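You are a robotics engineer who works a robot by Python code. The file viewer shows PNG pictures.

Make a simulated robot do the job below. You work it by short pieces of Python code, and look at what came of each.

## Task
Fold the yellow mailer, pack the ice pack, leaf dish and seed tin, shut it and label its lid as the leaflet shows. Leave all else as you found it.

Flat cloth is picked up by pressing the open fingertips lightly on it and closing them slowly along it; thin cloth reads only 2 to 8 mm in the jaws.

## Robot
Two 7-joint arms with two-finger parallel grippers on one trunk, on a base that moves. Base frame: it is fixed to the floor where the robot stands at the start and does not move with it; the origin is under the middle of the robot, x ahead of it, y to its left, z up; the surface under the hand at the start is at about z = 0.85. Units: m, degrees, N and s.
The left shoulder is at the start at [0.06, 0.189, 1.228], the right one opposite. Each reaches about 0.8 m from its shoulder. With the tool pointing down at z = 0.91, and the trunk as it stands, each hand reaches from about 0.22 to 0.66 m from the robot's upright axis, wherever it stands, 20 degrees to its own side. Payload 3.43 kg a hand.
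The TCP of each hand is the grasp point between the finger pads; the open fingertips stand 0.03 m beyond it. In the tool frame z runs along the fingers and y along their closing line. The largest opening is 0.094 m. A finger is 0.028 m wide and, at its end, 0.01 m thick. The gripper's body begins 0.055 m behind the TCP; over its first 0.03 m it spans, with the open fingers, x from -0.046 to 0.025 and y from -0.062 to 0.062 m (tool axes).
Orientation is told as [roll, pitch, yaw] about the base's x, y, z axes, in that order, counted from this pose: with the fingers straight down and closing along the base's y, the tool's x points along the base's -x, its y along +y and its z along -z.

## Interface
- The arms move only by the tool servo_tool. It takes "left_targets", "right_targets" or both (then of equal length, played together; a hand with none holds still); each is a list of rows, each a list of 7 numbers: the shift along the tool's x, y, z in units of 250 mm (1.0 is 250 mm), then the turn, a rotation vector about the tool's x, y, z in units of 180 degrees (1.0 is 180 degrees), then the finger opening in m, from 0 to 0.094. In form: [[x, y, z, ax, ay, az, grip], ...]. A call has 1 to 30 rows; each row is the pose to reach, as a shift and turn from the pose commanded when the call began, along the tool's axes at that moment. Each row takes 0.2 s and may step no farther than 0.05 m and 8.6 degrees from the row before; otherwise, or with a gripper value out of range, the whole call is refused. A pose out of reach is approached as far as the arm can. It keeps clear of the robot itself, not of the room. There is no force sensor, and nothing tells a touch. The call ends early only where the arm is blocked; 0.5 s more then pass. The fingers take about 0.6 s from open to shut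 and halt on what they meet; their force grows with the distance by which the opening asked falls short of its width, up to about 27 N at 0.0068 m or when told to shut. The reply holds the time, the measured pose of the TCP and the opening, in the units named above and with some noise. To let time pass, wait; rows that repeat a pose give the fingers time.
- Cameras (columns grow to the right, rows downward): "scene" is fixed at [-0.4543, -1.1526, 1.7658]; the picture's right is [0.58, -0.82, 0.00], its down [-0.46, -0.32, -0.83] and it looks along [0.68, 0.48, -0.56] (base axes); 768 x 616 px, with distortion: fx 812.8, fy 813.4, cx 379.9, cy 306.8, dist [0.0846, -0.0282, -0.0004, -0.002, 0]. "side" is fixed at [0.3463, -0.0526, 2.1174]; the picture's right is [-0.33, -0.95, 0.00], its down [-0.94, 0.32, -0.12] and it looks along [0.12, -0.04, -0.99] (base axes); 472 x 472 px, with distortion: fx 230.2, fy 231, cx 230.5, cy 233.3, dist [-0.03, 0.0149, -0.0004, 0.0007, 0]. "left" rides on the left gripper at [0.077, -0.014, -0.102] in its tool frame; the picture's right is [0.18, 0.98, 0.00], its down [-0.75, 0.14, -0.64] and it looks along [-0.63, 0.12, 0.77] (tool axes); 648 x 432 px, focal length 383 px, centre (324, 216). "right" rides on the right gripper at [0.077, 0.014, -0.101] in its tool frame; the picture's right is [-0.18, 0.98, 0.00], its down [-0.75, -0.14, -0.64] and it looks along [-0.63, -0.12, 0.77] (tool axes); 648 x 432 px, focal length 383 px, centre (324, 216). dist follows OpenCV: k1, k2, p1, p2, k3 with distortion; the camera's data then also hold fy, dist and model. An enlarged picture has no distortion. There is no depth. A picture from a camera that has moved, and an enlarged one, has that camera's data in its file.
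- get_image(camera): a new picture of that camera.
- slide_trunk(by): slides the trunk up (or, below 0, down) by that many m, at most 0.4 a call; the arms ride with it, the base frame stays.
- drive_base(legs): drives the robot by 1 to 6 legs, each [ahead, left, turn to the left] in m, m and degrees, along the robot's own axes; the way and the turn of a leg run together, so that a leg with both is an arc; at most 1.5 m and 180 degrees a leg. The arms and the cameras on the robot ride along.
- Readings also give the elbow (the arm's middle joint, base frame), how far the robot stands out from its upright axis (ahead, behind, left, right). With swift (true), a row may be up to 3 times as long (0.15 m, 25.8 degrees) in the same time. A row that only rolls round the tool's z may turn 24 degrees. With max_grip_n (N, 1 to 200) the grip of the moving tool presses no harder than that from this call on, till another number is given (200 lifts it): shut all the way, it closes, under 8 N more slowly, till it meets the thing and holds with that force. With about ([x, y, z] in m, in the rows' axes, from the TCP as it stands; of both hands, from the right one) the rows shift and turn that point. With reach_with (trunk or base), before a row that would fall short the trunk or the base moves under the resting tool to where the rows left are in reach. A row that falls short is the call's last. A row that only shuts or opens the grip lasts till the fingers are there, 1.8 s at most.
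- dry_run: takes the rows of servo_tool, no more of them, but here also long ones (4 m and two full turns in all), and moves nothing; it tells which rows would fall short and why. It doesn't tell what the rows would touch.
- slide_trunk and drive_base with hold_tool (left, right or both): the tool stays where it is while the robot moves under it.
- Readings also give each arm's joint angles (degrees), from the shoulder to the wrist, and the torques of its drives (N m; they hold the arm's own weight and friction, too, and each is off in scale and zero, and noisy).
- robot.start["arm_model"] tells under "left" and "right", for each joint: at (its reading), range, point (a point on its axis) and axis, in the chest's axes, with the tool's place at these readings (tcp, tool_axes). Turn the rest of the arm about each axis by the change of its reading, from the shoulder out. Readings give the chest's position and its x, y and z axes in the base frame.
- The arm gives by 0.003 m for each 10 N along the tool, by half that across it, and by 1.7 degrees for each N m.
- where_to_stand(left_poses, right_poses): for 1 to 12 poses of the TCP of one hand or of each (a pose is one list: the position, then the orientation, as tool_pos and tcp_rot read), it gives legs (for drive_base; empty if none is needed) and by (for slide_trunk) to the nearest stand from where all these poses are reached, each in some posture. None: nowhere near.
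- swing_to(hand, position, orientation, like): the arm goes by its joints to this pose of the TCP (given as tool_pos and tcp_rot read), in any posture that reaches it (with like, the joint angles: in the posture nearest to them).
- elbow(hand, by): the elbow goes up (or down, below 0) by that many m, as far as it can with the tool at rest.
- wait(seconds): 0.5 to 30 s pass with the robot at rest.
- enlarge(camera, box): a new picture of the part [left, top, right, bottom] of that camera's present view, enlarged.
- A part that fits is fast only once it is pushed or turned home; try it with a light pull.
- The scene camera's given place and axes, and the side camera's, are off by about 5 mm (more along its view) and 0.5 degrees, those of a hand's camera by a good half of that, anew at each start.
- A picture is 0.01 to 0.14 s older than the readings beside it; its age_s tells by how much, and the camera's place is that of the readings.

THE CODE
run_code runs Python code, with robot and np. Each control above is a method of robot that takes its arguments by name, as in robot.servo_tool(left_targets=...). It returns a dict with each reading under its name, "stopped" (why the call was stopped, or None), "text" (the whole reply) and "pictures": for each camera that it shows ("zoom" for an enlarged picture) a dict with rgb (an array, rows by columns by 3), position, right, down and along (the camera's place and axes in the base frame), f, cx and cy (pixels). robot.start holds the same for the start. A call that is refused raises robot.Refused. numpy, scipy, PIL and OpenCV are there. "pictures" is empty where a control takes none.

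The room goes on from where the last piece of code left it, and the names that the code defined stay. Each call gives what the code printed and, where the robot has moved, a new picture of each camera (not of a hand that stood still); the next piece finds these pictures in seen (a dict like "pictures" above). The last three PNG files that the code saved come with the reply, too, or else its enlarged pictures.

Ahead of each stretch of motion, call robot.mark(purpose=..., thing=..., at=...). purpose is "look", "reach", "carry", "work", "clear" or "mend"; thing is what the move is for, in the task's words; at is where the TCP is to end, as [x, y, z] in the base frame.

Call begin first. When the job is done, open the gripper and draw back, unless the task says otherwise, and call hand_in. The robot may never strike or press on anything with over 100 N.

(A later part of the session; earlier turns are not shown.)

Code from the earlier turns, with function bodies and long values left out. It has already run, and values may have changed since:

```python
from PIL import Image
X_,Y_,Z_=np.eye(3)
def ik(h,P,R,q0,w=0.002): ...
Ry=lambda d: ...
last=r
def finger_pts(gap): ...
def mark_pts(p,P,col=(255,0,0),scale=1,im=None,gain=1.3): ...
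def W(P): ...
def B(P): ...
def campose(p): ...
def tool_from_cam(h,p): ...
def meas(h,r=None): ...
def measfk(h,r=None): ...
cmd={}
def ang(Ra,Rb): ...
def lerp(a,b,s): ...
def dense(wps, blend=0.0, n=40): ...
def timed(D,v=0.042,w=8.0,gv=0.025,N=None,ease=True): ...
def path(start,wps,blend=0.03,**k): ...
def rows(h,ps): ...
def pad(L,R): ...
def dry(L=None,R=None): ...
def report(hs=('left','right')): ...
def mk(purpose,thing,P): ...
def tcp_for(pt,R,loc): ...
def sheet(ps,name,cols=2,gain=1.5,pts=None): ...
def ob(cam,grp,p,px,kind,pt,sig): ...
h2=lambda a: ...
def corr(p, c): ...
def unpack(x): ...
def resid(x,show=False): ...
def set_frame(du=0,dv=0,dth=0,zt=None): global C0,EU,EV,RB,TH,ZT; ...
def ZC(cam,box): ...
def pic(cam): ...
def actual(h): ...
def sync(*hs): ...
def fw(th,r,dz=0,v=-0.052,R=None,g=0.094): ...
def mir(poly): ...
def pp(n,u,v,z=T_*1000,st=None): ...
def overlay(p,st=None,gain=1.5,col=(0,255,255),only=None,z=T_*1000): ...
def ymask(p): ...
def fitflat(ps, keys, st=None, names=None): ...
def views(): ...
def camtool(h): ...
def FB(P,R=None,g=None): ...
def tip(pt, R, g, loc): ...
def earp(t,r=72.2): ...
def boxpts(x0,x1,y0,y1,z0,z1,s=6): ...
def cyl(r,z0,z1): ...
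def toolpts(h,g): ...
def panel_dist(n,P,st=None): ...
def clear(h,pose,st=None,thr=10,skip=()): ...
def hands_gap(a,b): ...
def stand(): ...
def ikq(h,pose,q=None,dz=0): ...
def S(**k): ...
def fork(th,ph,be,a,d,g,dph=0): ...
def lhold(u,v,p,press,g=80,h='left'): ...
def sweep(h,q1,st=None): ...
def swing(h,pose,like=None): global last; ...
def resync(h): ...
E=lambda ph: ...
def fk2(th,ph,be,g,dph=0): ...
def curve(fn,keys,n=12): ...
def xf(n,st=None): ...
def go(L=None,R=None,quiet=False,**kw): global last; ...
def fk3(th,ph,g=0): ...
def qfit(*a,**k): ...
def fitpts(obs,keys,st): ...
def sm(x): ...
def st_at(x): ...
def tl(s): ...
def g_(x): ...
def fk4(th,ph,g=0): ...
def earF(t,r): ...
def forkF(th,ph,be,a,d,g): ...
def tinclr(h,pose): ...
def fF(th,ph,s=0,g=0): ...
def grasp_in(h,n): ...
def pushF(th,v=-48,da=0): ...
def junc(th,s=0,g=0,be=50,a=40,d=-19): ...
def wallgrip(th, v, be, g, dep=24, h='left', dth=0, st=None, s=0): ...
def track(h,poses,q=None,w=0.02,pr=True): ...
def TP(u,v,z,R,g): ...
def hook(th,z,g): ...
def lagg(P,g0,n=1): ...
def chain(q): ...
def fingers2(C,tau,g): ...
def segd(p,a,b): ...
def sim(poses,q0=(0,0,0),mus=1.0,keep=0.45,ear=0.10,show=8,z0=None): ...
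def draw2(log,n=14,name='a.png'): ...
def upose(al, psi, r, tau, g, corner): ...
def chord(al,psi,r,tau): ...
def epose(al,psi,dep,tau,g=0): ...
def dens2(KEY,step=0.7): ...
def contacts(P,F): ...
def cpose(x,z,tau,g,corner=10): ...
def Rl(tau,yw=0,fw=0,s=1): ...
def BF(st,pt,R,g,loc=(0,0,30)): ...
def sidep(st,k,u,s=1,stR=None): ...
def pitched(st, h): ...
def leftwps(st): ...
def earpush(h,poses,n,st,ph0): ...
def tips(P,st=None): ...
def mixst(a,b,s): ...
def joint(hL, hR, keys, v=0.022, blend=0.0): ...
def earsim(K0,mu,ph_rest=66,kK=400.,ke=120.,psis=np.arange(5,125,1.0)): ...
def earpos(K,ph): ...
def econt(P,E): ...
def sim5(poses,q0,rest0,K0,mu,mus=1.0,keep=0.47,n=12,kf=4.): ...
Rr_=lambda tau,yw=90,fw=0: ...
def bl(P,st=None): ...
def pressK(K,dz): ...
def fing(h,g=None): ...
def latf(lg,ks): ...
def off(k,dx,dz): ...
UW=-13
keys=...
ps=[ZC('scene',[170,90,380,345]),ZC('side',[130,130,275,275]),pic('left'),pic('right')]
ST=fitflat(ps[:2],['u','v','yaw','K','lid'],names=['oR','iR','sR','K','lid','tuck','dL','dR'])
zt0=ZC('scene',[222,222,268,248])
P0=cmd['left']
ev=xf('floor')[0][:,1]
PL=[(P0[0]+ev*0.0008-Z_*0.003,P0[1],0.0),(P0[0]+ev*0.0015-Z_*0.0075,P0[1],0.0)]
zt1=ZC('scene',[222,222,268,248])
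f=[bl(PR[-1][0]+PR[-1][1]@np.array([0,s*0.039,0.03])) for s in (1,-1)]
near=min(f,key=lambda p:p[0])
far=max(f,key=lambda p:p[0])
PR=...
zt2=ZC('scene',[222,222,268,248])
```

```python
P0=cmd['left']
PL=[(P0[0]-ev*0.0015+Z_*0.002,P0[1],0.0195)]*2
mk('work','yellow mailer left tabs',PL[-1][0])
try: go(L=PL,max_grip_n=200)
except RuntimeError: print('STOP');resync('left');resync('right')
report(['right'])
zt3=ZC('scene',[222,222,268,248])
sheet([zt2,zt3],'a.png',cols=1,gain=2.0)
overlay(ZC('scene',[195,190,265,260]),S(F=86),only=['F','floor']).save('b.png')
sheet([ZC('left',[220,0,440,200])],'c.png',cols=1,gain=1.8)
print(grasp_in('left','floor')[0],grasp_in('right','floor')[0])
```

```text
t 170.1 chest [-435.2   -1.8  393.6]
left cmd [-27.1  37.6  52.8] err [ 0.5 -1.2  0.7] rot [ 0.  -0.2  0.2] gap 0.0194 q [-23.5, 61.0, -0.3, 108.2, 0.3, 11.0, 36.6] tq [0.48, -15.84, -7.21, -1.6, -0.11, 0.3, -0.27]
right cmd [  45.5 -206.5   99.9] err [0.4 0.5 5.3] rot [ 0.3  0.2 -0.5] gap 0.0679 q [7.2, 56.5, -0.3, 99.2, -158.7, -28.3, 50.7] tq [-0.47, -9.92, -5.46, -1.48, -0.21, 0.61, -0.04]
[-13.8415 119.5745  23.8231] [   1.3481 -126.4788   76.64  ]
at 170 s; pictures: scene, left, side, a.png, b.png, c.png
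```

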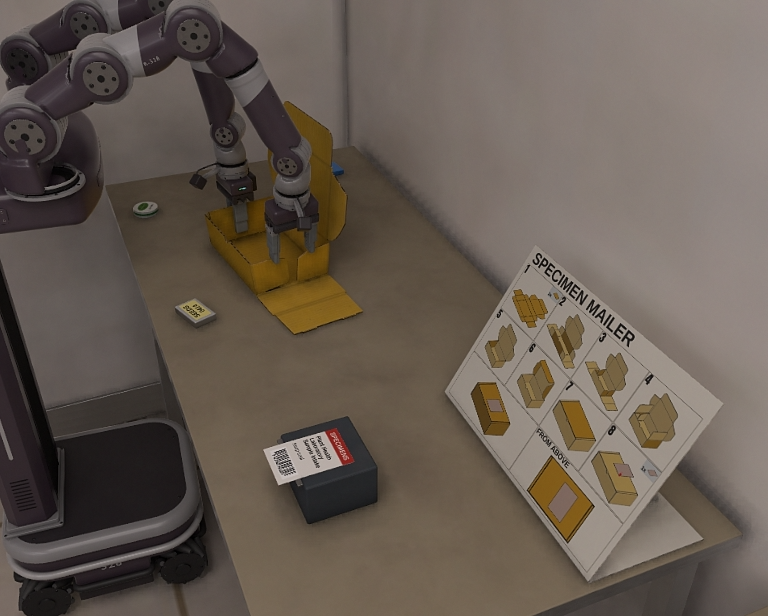

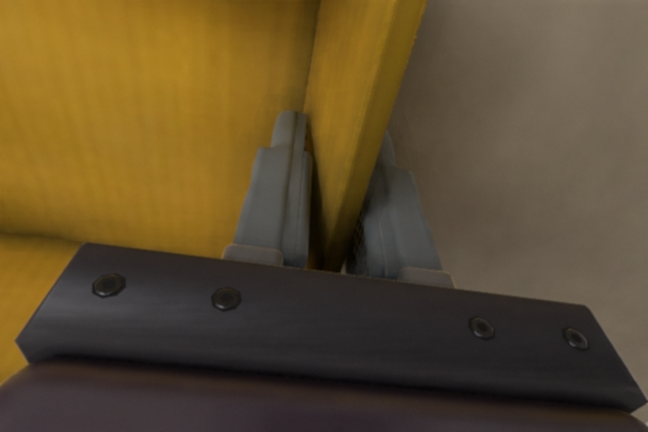

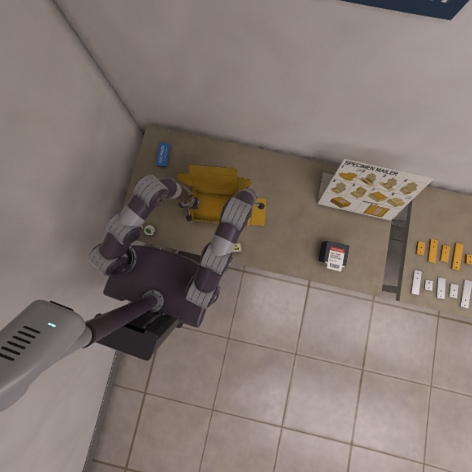

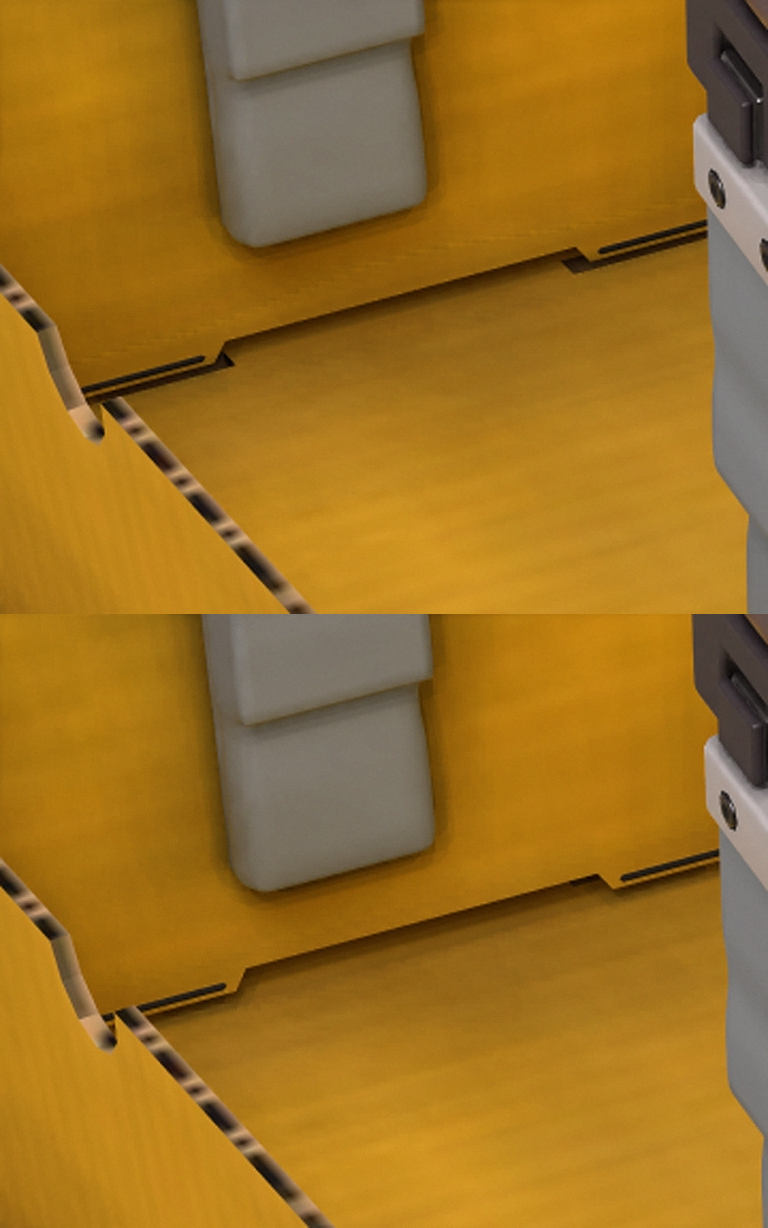

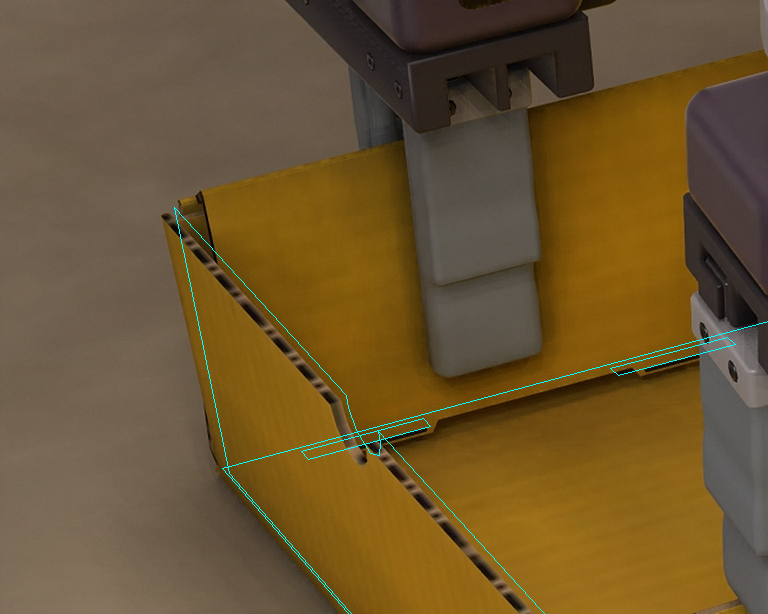

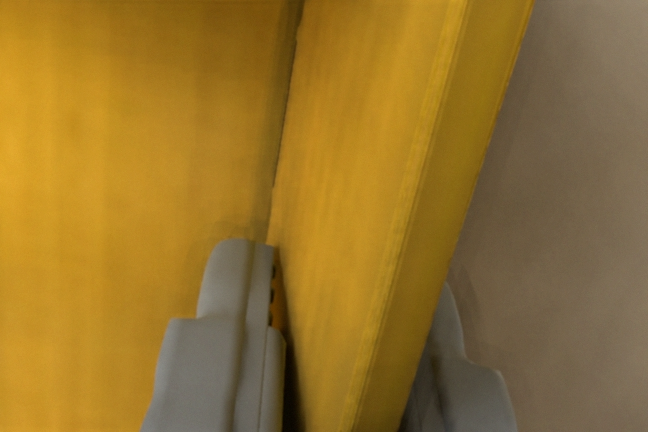

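```python
Q0=cmd['right'];Rn=xf('floor')[0]@Rr_(10,90,2.4)
tipq=Q0[0]+Q0[1][:,2]*0.03
def RQ(dz,s): 
    R=lerp(Q0,(Q0[0],Rn,0),s)[1];return (tipq-Z_*dz/1000-R[:,2]*0.03+xf('floor')[0][:,0]*0.0005*s,R,0.064)
PR=[RQ(1.3,.5),RQ(2.6,1)]
P0=cmd['left']
PL=[P0,P0,P0,(P0[0]-Z_*0.002+ev*0.0005,P0[1],0.0195),(P0[0]-Z_*0.0045+ev*0.001,P0[1],0.016),(P0[0]-Z_*0.006+ev*0.001,P0[1],0.0)]
mk('work','yellow mailer left tabs',PL[-1][0])
try: go(L=PL,R=PR)
except RuntimeError: print('STOP');resync('left');resync('right')
zt4=ZC('scene',[222,222,268,248])
sheet([zt2,zt4],'a.png',cols=1,gain=2.0)
overlay(ZC('scene',[195,190,265,260]),S(F=86),only=['F','floor']).save('b.png')
sheet([ZC('left',[220,0,440,200])],'c.png',cols=1,gain=1.8)
print(grasp_in('left','floor')[0],grasp_in('right','floor')[0])
```

```text
t 171.9 chest [-435.4   -2.2  393.7]
left cmd [-27.3  38.6  46.8] err [ 2.3 -0.7  1.6] rot [ 0.  -0.1  0.2] gap 0.0125 q [-23.2, 61.8, -0.1, 107.6, 0.7, 10.6, 35.8] tq [1.01, -14.48, -7.03, -2.27, -0.22, 0.29, -0.2]
right cmd [  45.6 -206.5   97.3] err [3.  0.1 6.7] rot [ 0.2 -0.  -0.4] gap 0.0627 q [7.5, 56.6, 0.0, 99.3, -157.0, -27.4, 48.4] tq [0.06, -7.41, -3.66, 0.06, -0.42, 0.16, -0.05]
[-12.7055 121.7123  18.1968] [   2.8623 -127.7404   75.1002]
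at 172 s; pictures: scene, right, left, side, a.png, b.png, c.png
```

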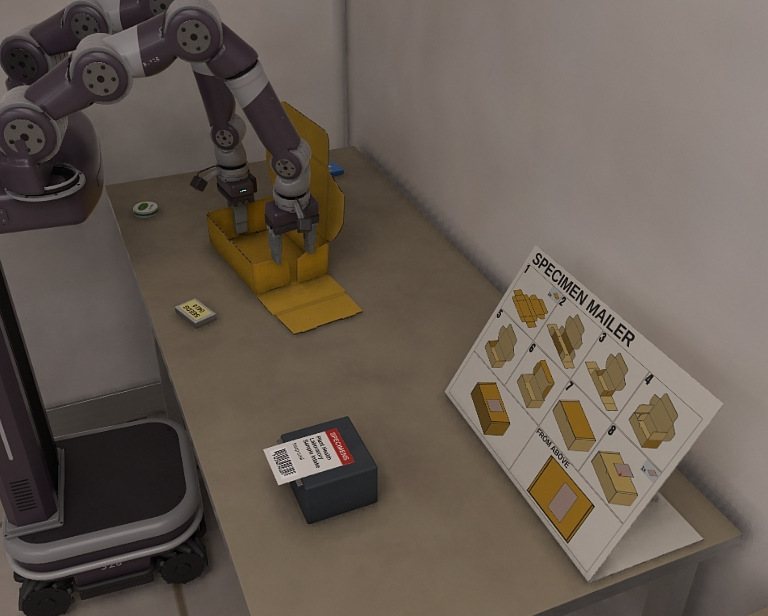

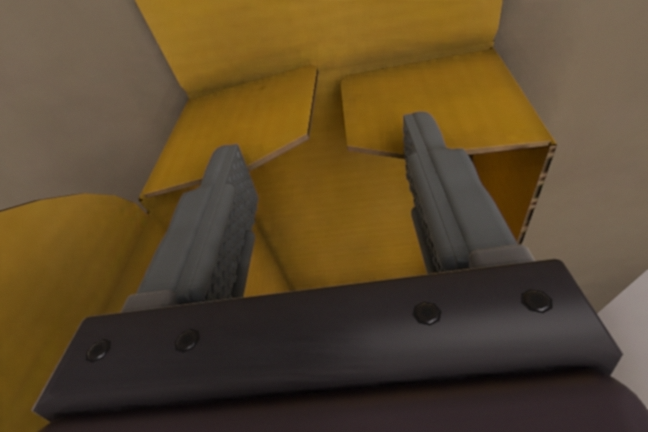

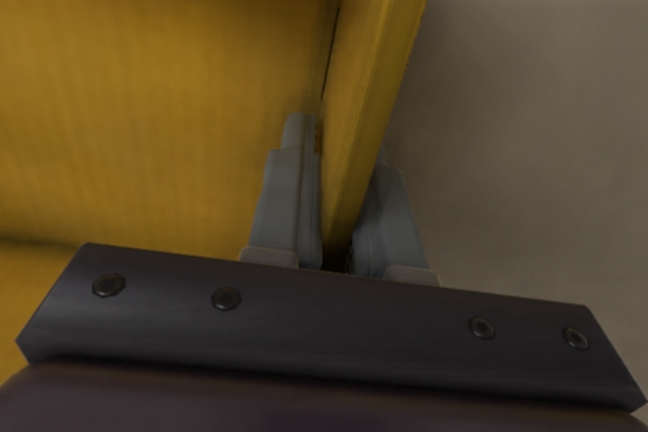

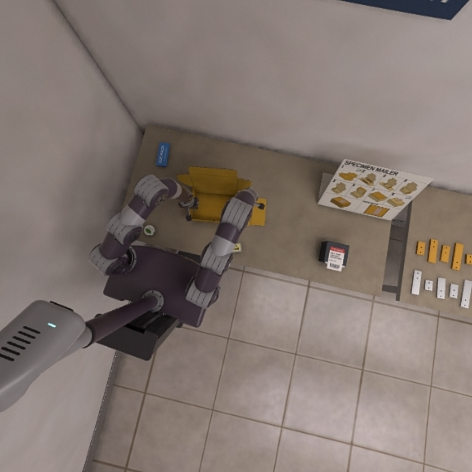

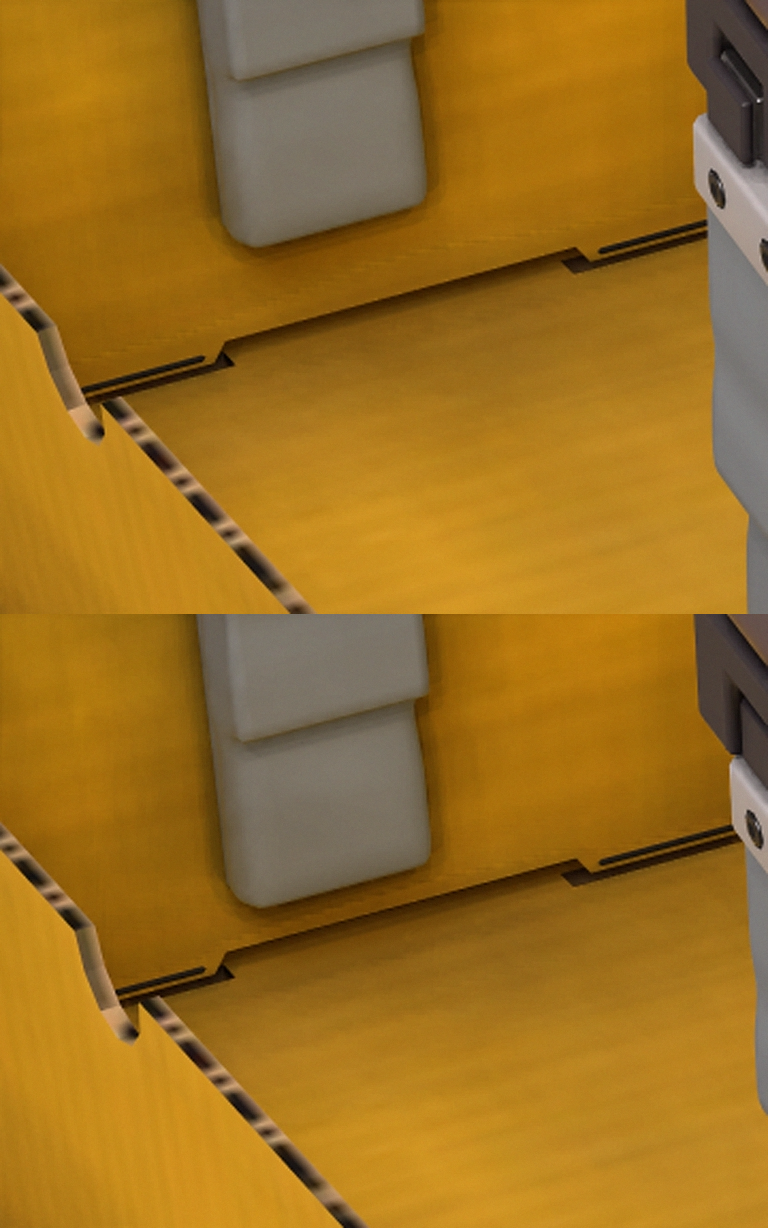

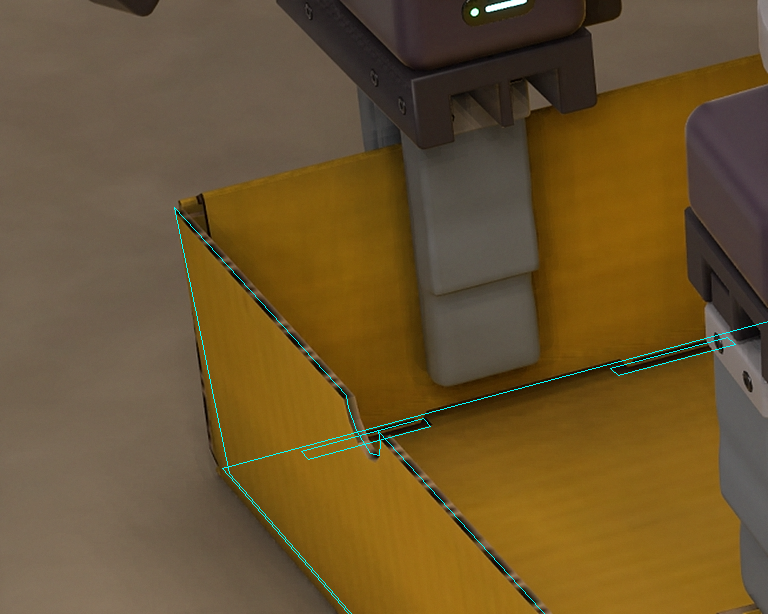

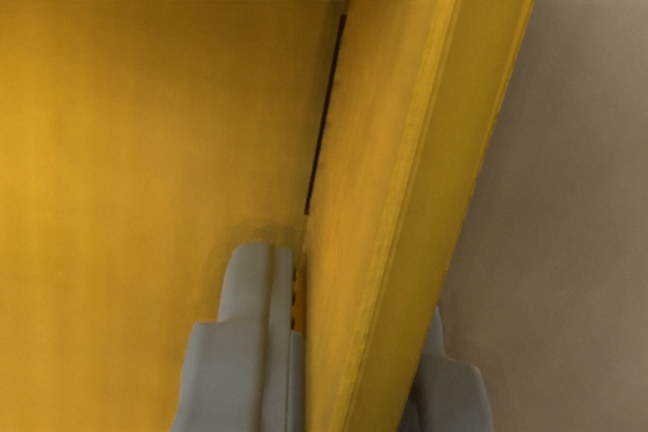

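```python
z1=ZC('scene',[203,202,223,218]);z2=ZC('scene',[250,228,270,244]);z3=ZC('scene',[200,243,220,259]);z4=ZC('side',[176,172,192,188])
ims=[overlay(z1,S(F=87),gain=2.2,only=['oL','sL','iL']),Image.fromarray(np.clip(z1['rgb']*2.2,0,255).astype(np.uint8)),overlay(z2,gain=2.2,only=['iL']),Image.fromarray(np.clip(z4['rgb']*2.0,0,255).astype(np.uint8))]
Sx=Image.new('RGB',(1536,1228))
for i,im in enumerate(ims): Sx.paste(im,((i%2)*768,(i//2)*614))
Sx.save('a.png')
lf=ZC('scene',[470,330,560,400]);lf2=ZC('scene',[505,350,575,420]);sheet([lf,lf2],'b.png',gain=1.4)
```

```text
at 172 s; pictures: a.png, b.png
```

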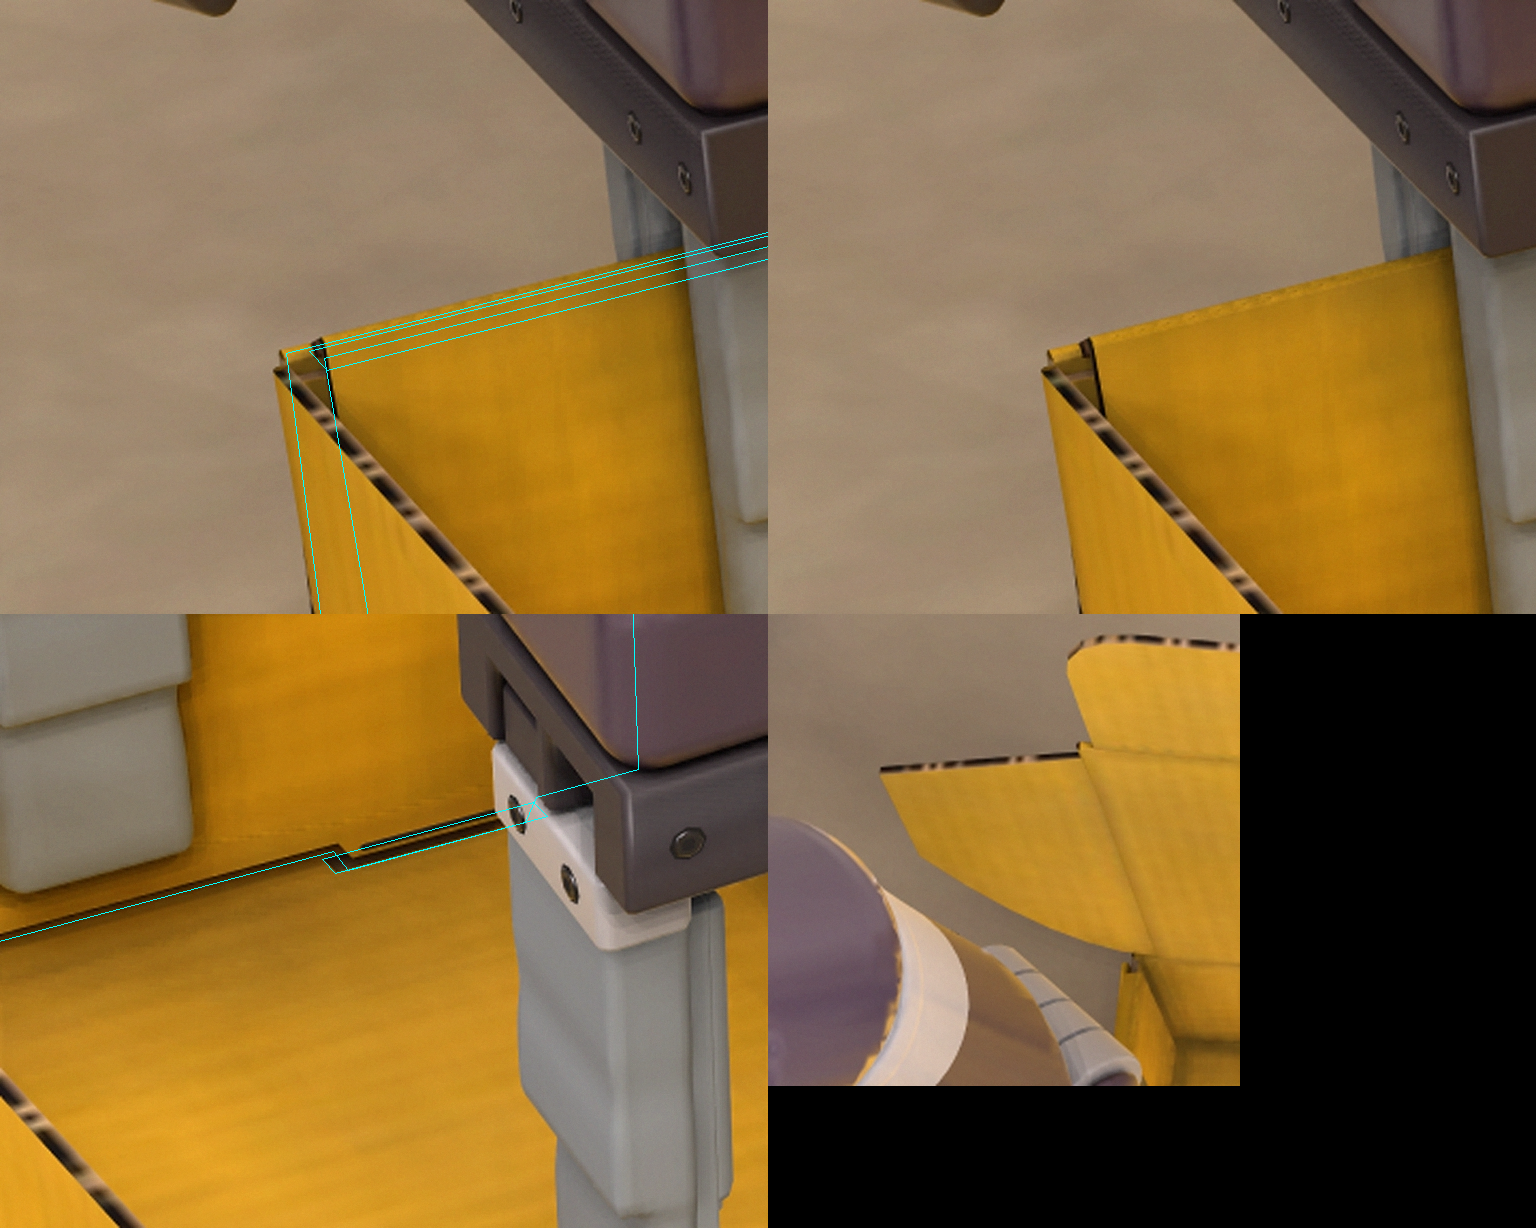

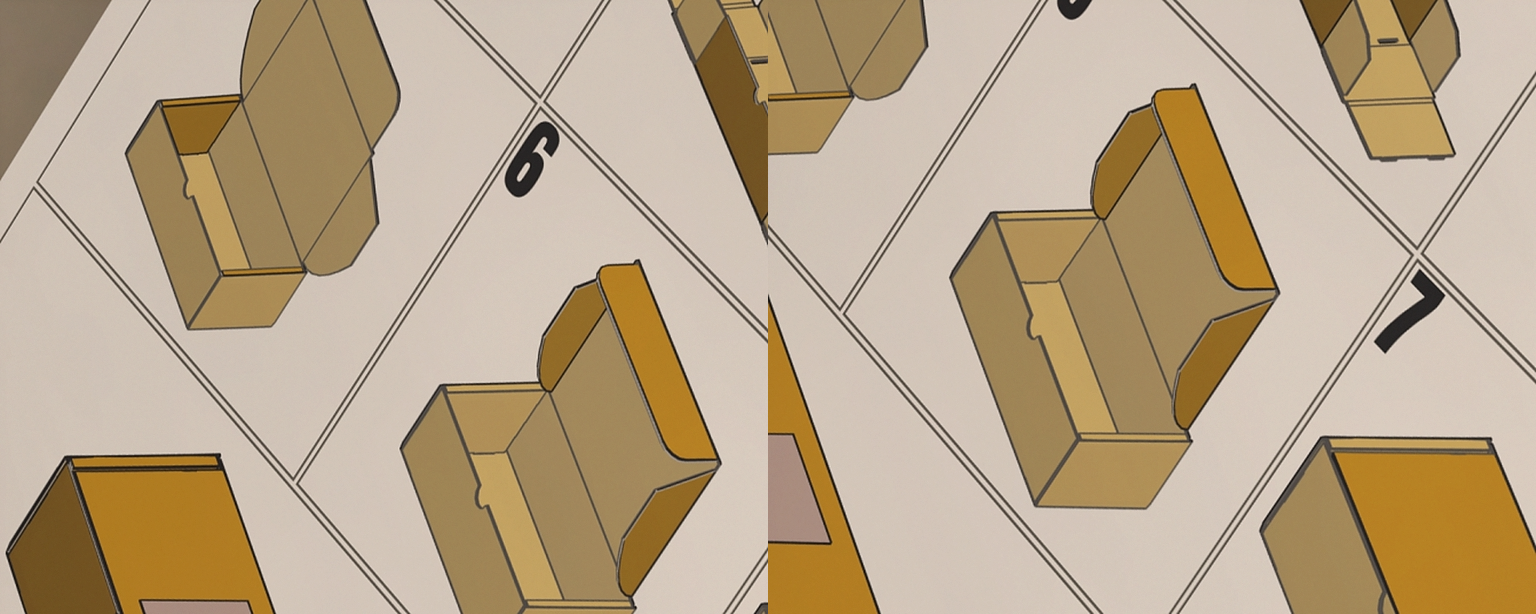

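```python
ST.update(F=87.5,K=87,sL=57,iL=123)
def pitchp(th,u,z,g,v=122.3,s=1): return BF(ST,(u,s*v,z),Rl(0,0,th,s),g)
TH_=28
print(np.round(pitchp(TH_,0,22,17)[1][:,2],2))
PL=path('left',[pitchp(4,-11,20,17),pitchp(TH_,0,23,17)],w=6.5)
o=track('left',PL+[pitchp(TH_,4,4,0)])
for p in PL: print(tips([p])[0],clear('left',p,thr=12,skip=(('f+','iL'),('f-','iL'),('f+','oL'),('f-','oL'),('f+','eFL'),('f-','eFL'),('f+','eKL'),('f-','eKL'),('f+','sL'),('f-','sL'))))
print(robot.dry_run(left_targets=rows('left',PL+[pitchp(TH_,4,4,0)]))['text'])
p=ZC('scene',[215,180,275,228]);P,R=camtool('left')
pts=np.array([W(P+R@np.array([x,y,-0.055])) for x in (0.0225,-0.0225,-0.046) for y in (-0.05,0.05)])
mark_pts(p,pts,gain=2.0).save('a.png')
```

```text
[ 0.46  0.11 -0.88]
[-24  59   5 107 -15   7  53] 0.0
[-26  38  44  85 -41   8  80] 0.1
[-28  26  67  70 -55  12  95] 0.0
[-31  17  84  58 -65  15 107] 0.0
[-33  13  94  51 -78  19 120] 0.0
[-34  13  94  52 -86  20 130] 0.0
[-34  18  94  47 -89  20 132] 0.0
(-11, 122, 19, 12) []
(-9, 122, 20, 16) []
(-6, 122, 21, 17) []
(-3, 122, 21, 17) ['body/sL 9', 'body/iL 9']
(-1, 122, 23, 17) ['body/oL 8', 'body/sL 5', 'body/iL 5']
(0, 122, 23, 17) ['body/eFL 10', 'body/oL 7', 'body/sL 3', 'body/iL 3']
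every row is in reach
at 172 s; pictures: scene, side, a.png
```

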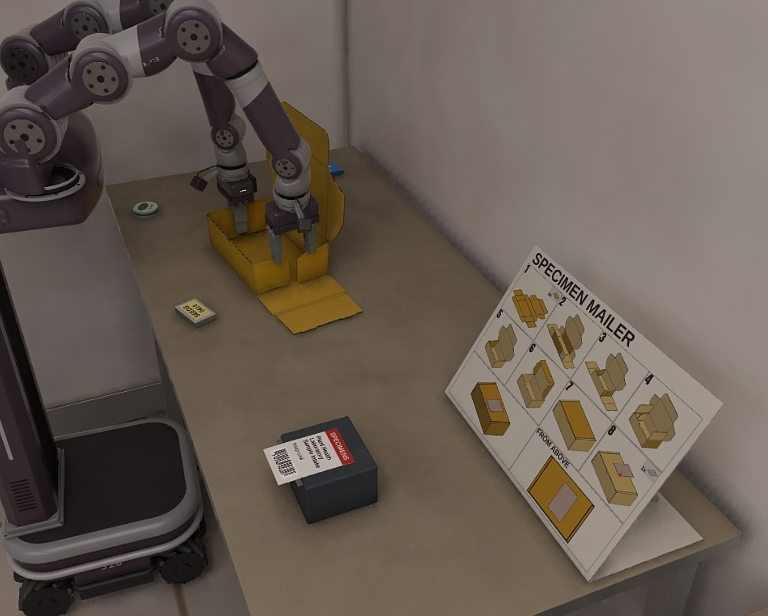

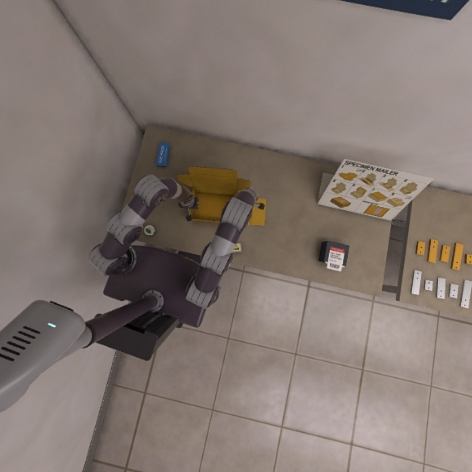

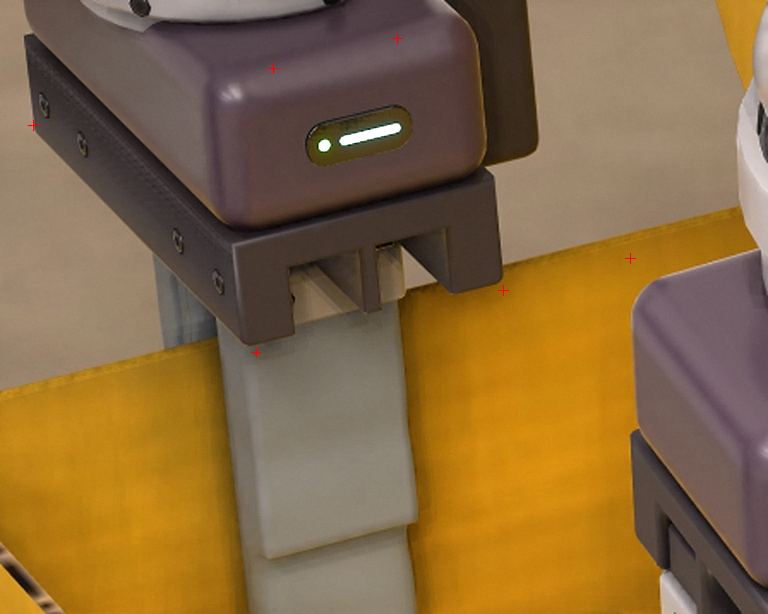

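```python
import inspect
PL=path('left',[pitchp(4,-11,20,17),pitchp(28,0,23,17)],w=6.5)
PL=[(p[0],p[1],0.017) for p in PL]
print(tips(PL,ST))
for p in PL: print(clear('left',p,ST,thr=4))
# rail edge contact geometry
def railpt(pose,x=-22.5,z=-55):
    P,R,g=pose; return bl(P+R@np.array([x,0,z])/1000,ST)
for p in PL: print(np.round(railpt(p),1),np.round(railpt(p,22.5),1))
track('left',PL);
```

```text
[(-11, 122, 19, 17), (-9, 122, 20, 17), (-6, 122, 21, 17), (-3, 122, 21, 17), (-1, 122, 23, 17), (0, 122, 23, 17)]
['f-/sL 4', 'f-/iL 3']
['f-/sL 4', 'f-/iL 3']
['f-/sL 4', 'f-/iL 3']
['f-/sL 4', 'f-/iL 3']
['f-/sL 4', 'f-/iL 3']
['body/sL 3', 'body/iL 3', 'f-/sL 4', 'f-/iL 3']
[  6.5 122.4 105.1] [-38.4 122.4 102.6]
[  0.5 122.3 107.4] [-43.9 122.3 100.5]
[ -5.5 122.3 108.6] [-49.  122.3  97.4]
[-11.5 122.3 109. ] [-53.8 122.3  93.5]
[-17.6 122.3 108.8] [-58.1 122.3  89.3]
[-20.  122.3 108.6] [-59.8 122.3  87.5]
[-24  59   5 107 -15   7  53] 0.0
[-26  38  44  85 -41   8  80] 0.1
[-28  26  67  70 -55  12  95] 0.0
[-31  17  84  58 -65  15 107] 0.0
[-33  13  94  51 -78  19 120] 0.0
[-34  13  94  52 -86  20 130] 0.0
at 172 s; pictures: none, as the robot has not moved
```

```python
mk('work','yellow mailer: left wall top',PL[-1][0])
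go(L=PL)
z=ZC('scene',[190,150,330,290])
```

```text
t 174.0 chest [-436.5   -1.6  388.1]
left cmd [-28.8  37.8  49.5] err [ 1.5 -1.9  0.4] rot [-0.1  0.2 -0.3] gap 0.0171 q [-34.2, 16.5, 83.1, 63.1, -96.6, 20.2, 140.8] tq [-0.25, -10.66, -8.29, -3.26, -0.21, 0.61, -0.24]
at 174 s; pictures: scene, left, side, 618_zoom.png
```

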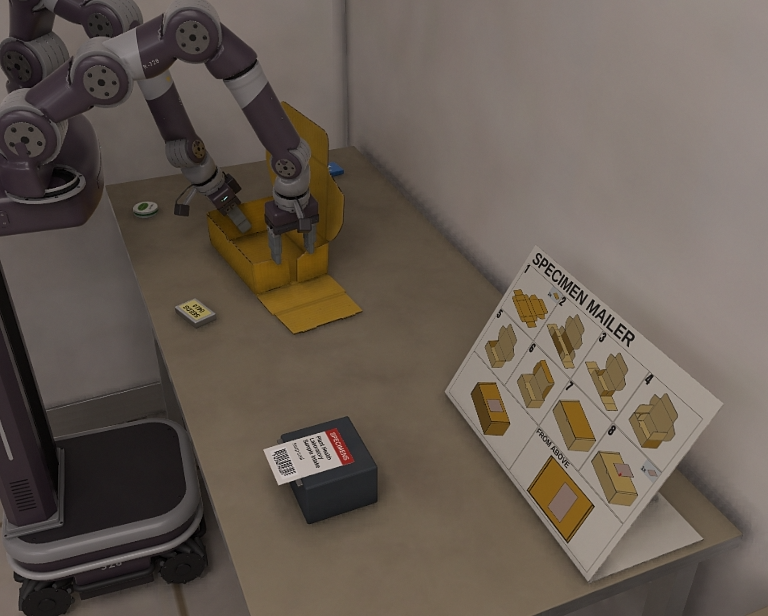

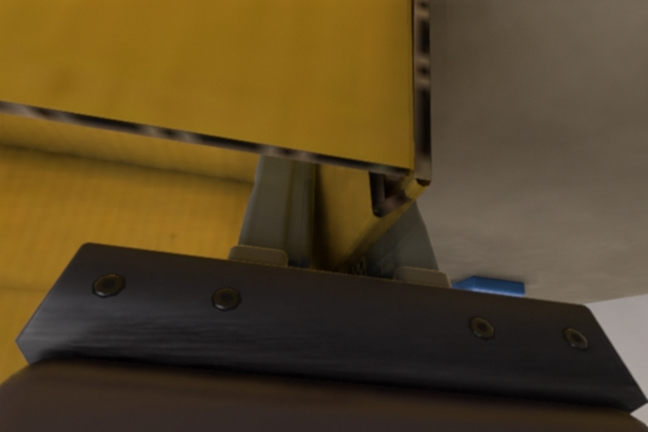

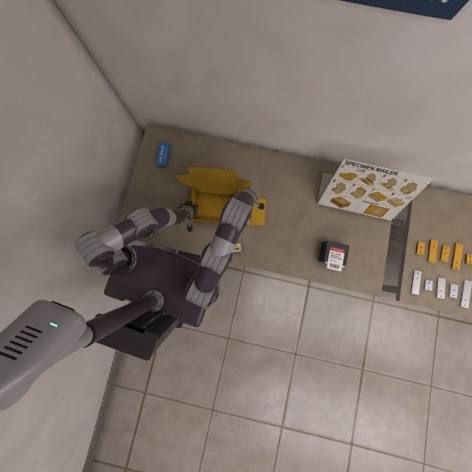

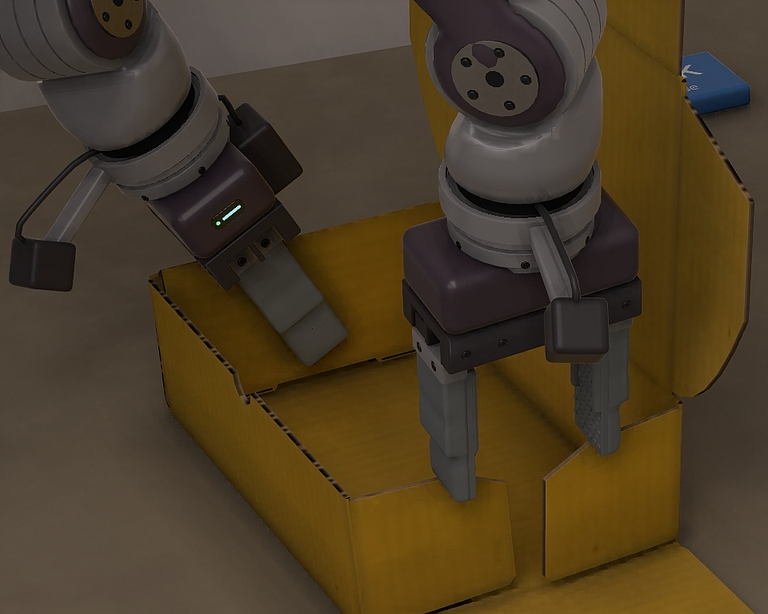

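```python
p=cmd['left']
go(L=[(p[0],p[1],0.0)],max_grip_n=12)
z=ZC('scene',[212,205,276,255])
```

```text
t 174.9 chest [-436.3   -1.6  388.1]
left cmd [-28.8  37.8  49.5] err [0.4 0.1 0.5] rot [-0.2  0.1 -0.1] gap 0.0146 q [-34.1, 16.1, 83.8, 62.8, -96.9, 20.1, 141.3] tq [-0.01, -10.78, -8.64, -3.94, -0.27, 0.26, -0.31]
at 175 s; pictures: scene, side, 621_zoom.png
```

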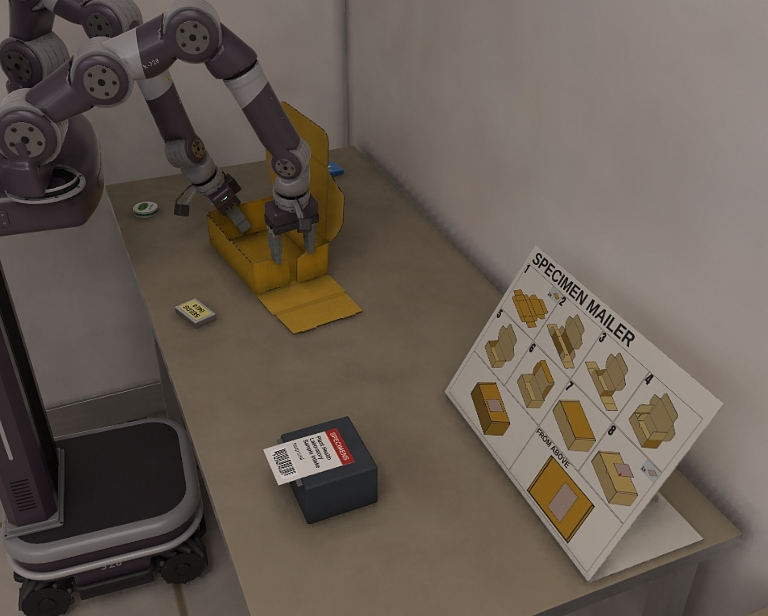

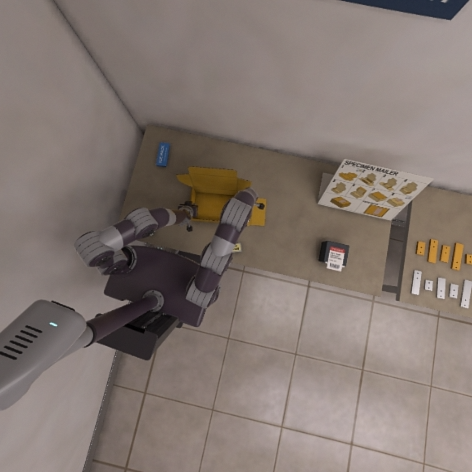

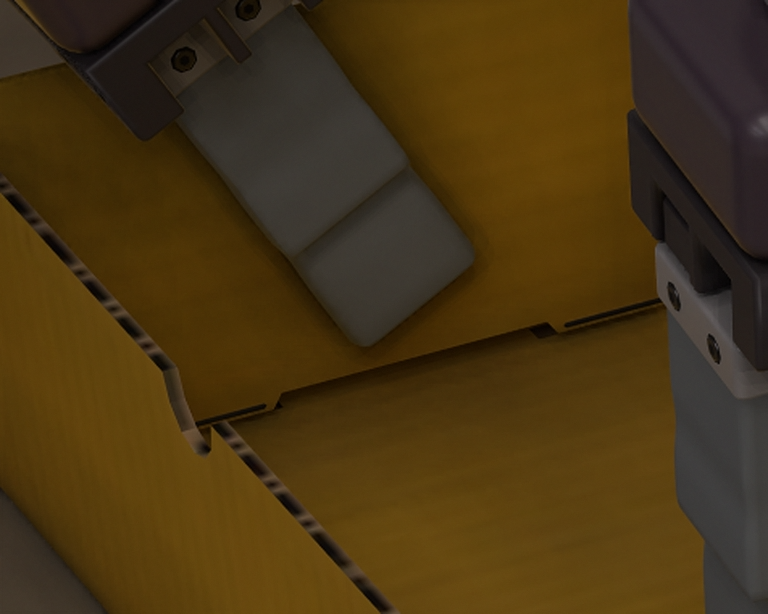

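```python
z1=ZC('scene',[222,222,268,248])
from PIL import Image
a=zt4['rgb'];b=z1['rgb']
print(a.shape,b.shape)
im=np.vstack([a,b]).astype(float)
im=np.clip(im*2.0,0,255).astype(np.uint8)
Image.fromarray(im).save('cmp.png')
```

```text
(614, 768, 3) (614, 768, 3)
at 175 s; pictures: cmp.png
```

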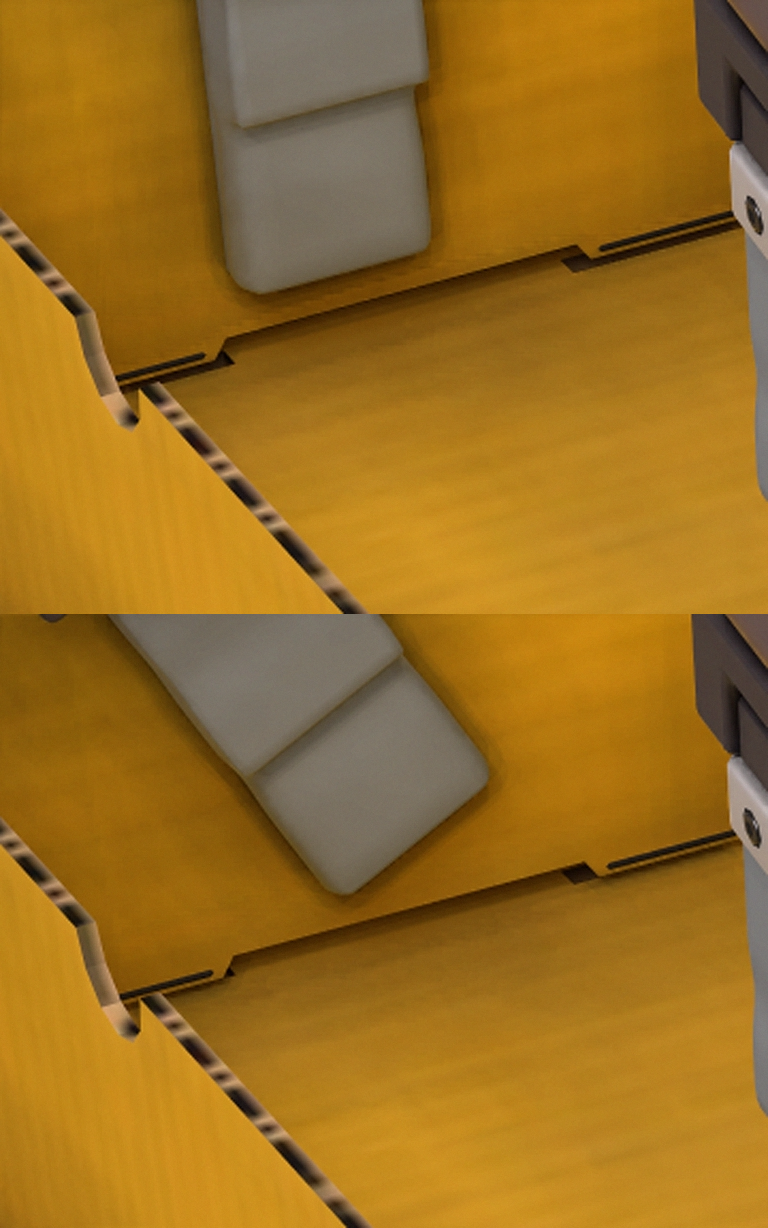

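```python
p=cmd['left']
PL=[(p[0],p[1],0.0),pitchp(28,1,16,0),pitchp(28,2,10,0),pitchp(28,3,7,0)]
mk('work','yellow mailer: left wall top',PL[-1][0])
try:
    go(L=PL,max_grip_n=22)
except RuntimeError as e:
    print(last['text'])
z2=ZC('scene',[222,222,268,248])
z3=ZC('scene',[190,150,330,290])
```

```text
t 176.1 chest [-438.7   -0.5  388.5]
left cmd [-25.9  38.6  33.5] err [-2.3 -0.  11.6] rot [-0.2  0.2 -0.1] gap 0.0131 q [-33.8, 17.9, 83.7, 61.2, -96.7, 20.0, 140.9] tq [0.08, -2.79, -2.61, -1.69, -0.24, -1.43, -0.2]
at 176 s; pictures: scene, left, side, 625_zoom.png, 626_zoom.png
```

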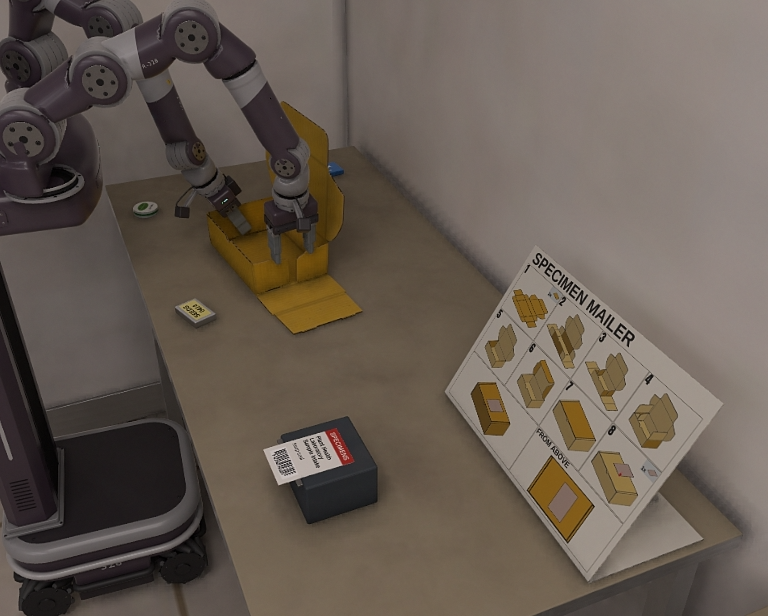

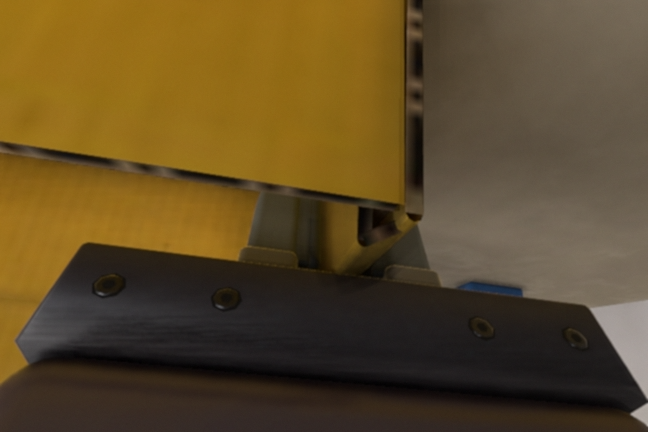

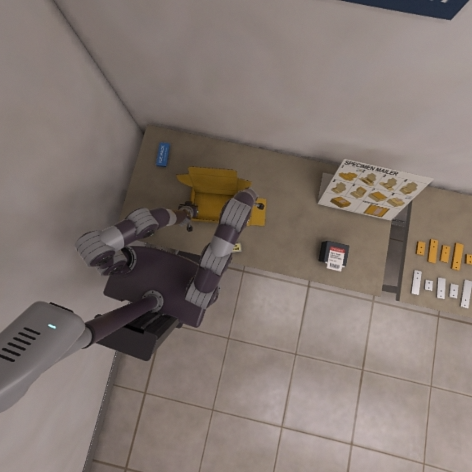

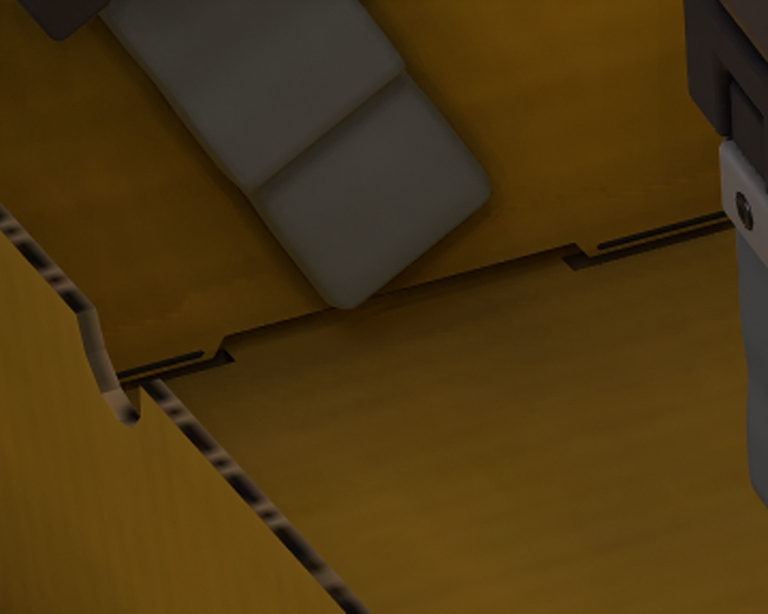

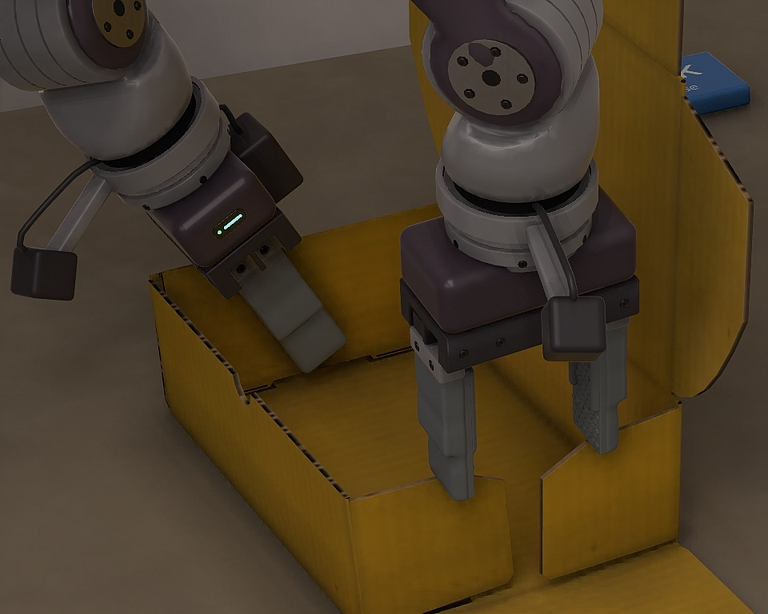

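```python
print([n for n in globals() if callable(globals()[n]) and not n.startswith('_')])
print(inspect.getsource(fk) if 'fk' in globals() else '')
zl=ZC('left',[330,170,450,280])
a=np.clip(zl['rgb'].astype(float)*2,0,255).astype(np.uint8);Image.fromarray(a).save('zl.png')
```

```text
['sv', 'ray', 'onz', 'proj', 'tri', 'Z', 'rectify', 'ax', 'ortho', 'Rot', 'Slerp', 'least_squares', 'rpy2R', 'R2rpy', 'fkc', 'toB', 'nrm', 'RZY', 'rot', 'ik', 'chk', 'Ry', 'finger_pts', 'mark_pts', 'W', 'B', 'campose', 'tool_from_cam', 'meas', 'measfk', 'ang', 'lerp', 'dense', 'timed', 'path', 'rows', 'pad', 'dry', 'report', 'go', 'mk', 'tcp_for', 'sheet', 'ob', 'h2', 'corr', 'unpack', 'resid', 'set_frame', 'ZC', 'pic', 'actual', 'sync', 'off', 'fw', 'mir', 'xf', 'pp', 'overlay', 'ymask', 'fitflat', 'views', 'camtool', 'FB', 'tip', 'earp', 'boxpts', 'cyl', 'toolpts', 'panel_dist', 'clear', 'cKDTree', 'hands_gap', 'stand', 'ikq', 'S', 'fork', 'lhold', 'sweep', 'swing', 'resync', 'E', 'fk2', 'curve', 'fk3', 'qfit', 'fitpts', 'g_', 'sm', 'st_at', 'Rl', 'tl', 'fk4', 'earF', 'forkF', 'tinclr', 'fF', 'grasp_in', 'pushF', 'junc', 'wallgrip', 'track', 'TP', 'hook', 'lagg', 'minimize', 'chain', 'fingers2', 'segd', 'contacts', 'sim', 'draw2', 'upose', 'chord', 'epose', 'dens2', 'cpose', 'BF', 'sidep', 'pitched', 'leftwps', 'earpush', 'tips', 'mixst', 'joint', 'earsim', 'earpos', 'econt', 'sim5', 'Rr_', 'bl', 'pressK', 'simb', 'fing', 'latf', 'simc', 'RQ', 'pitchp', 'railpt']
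at 176 s; pictures: zl.png
```

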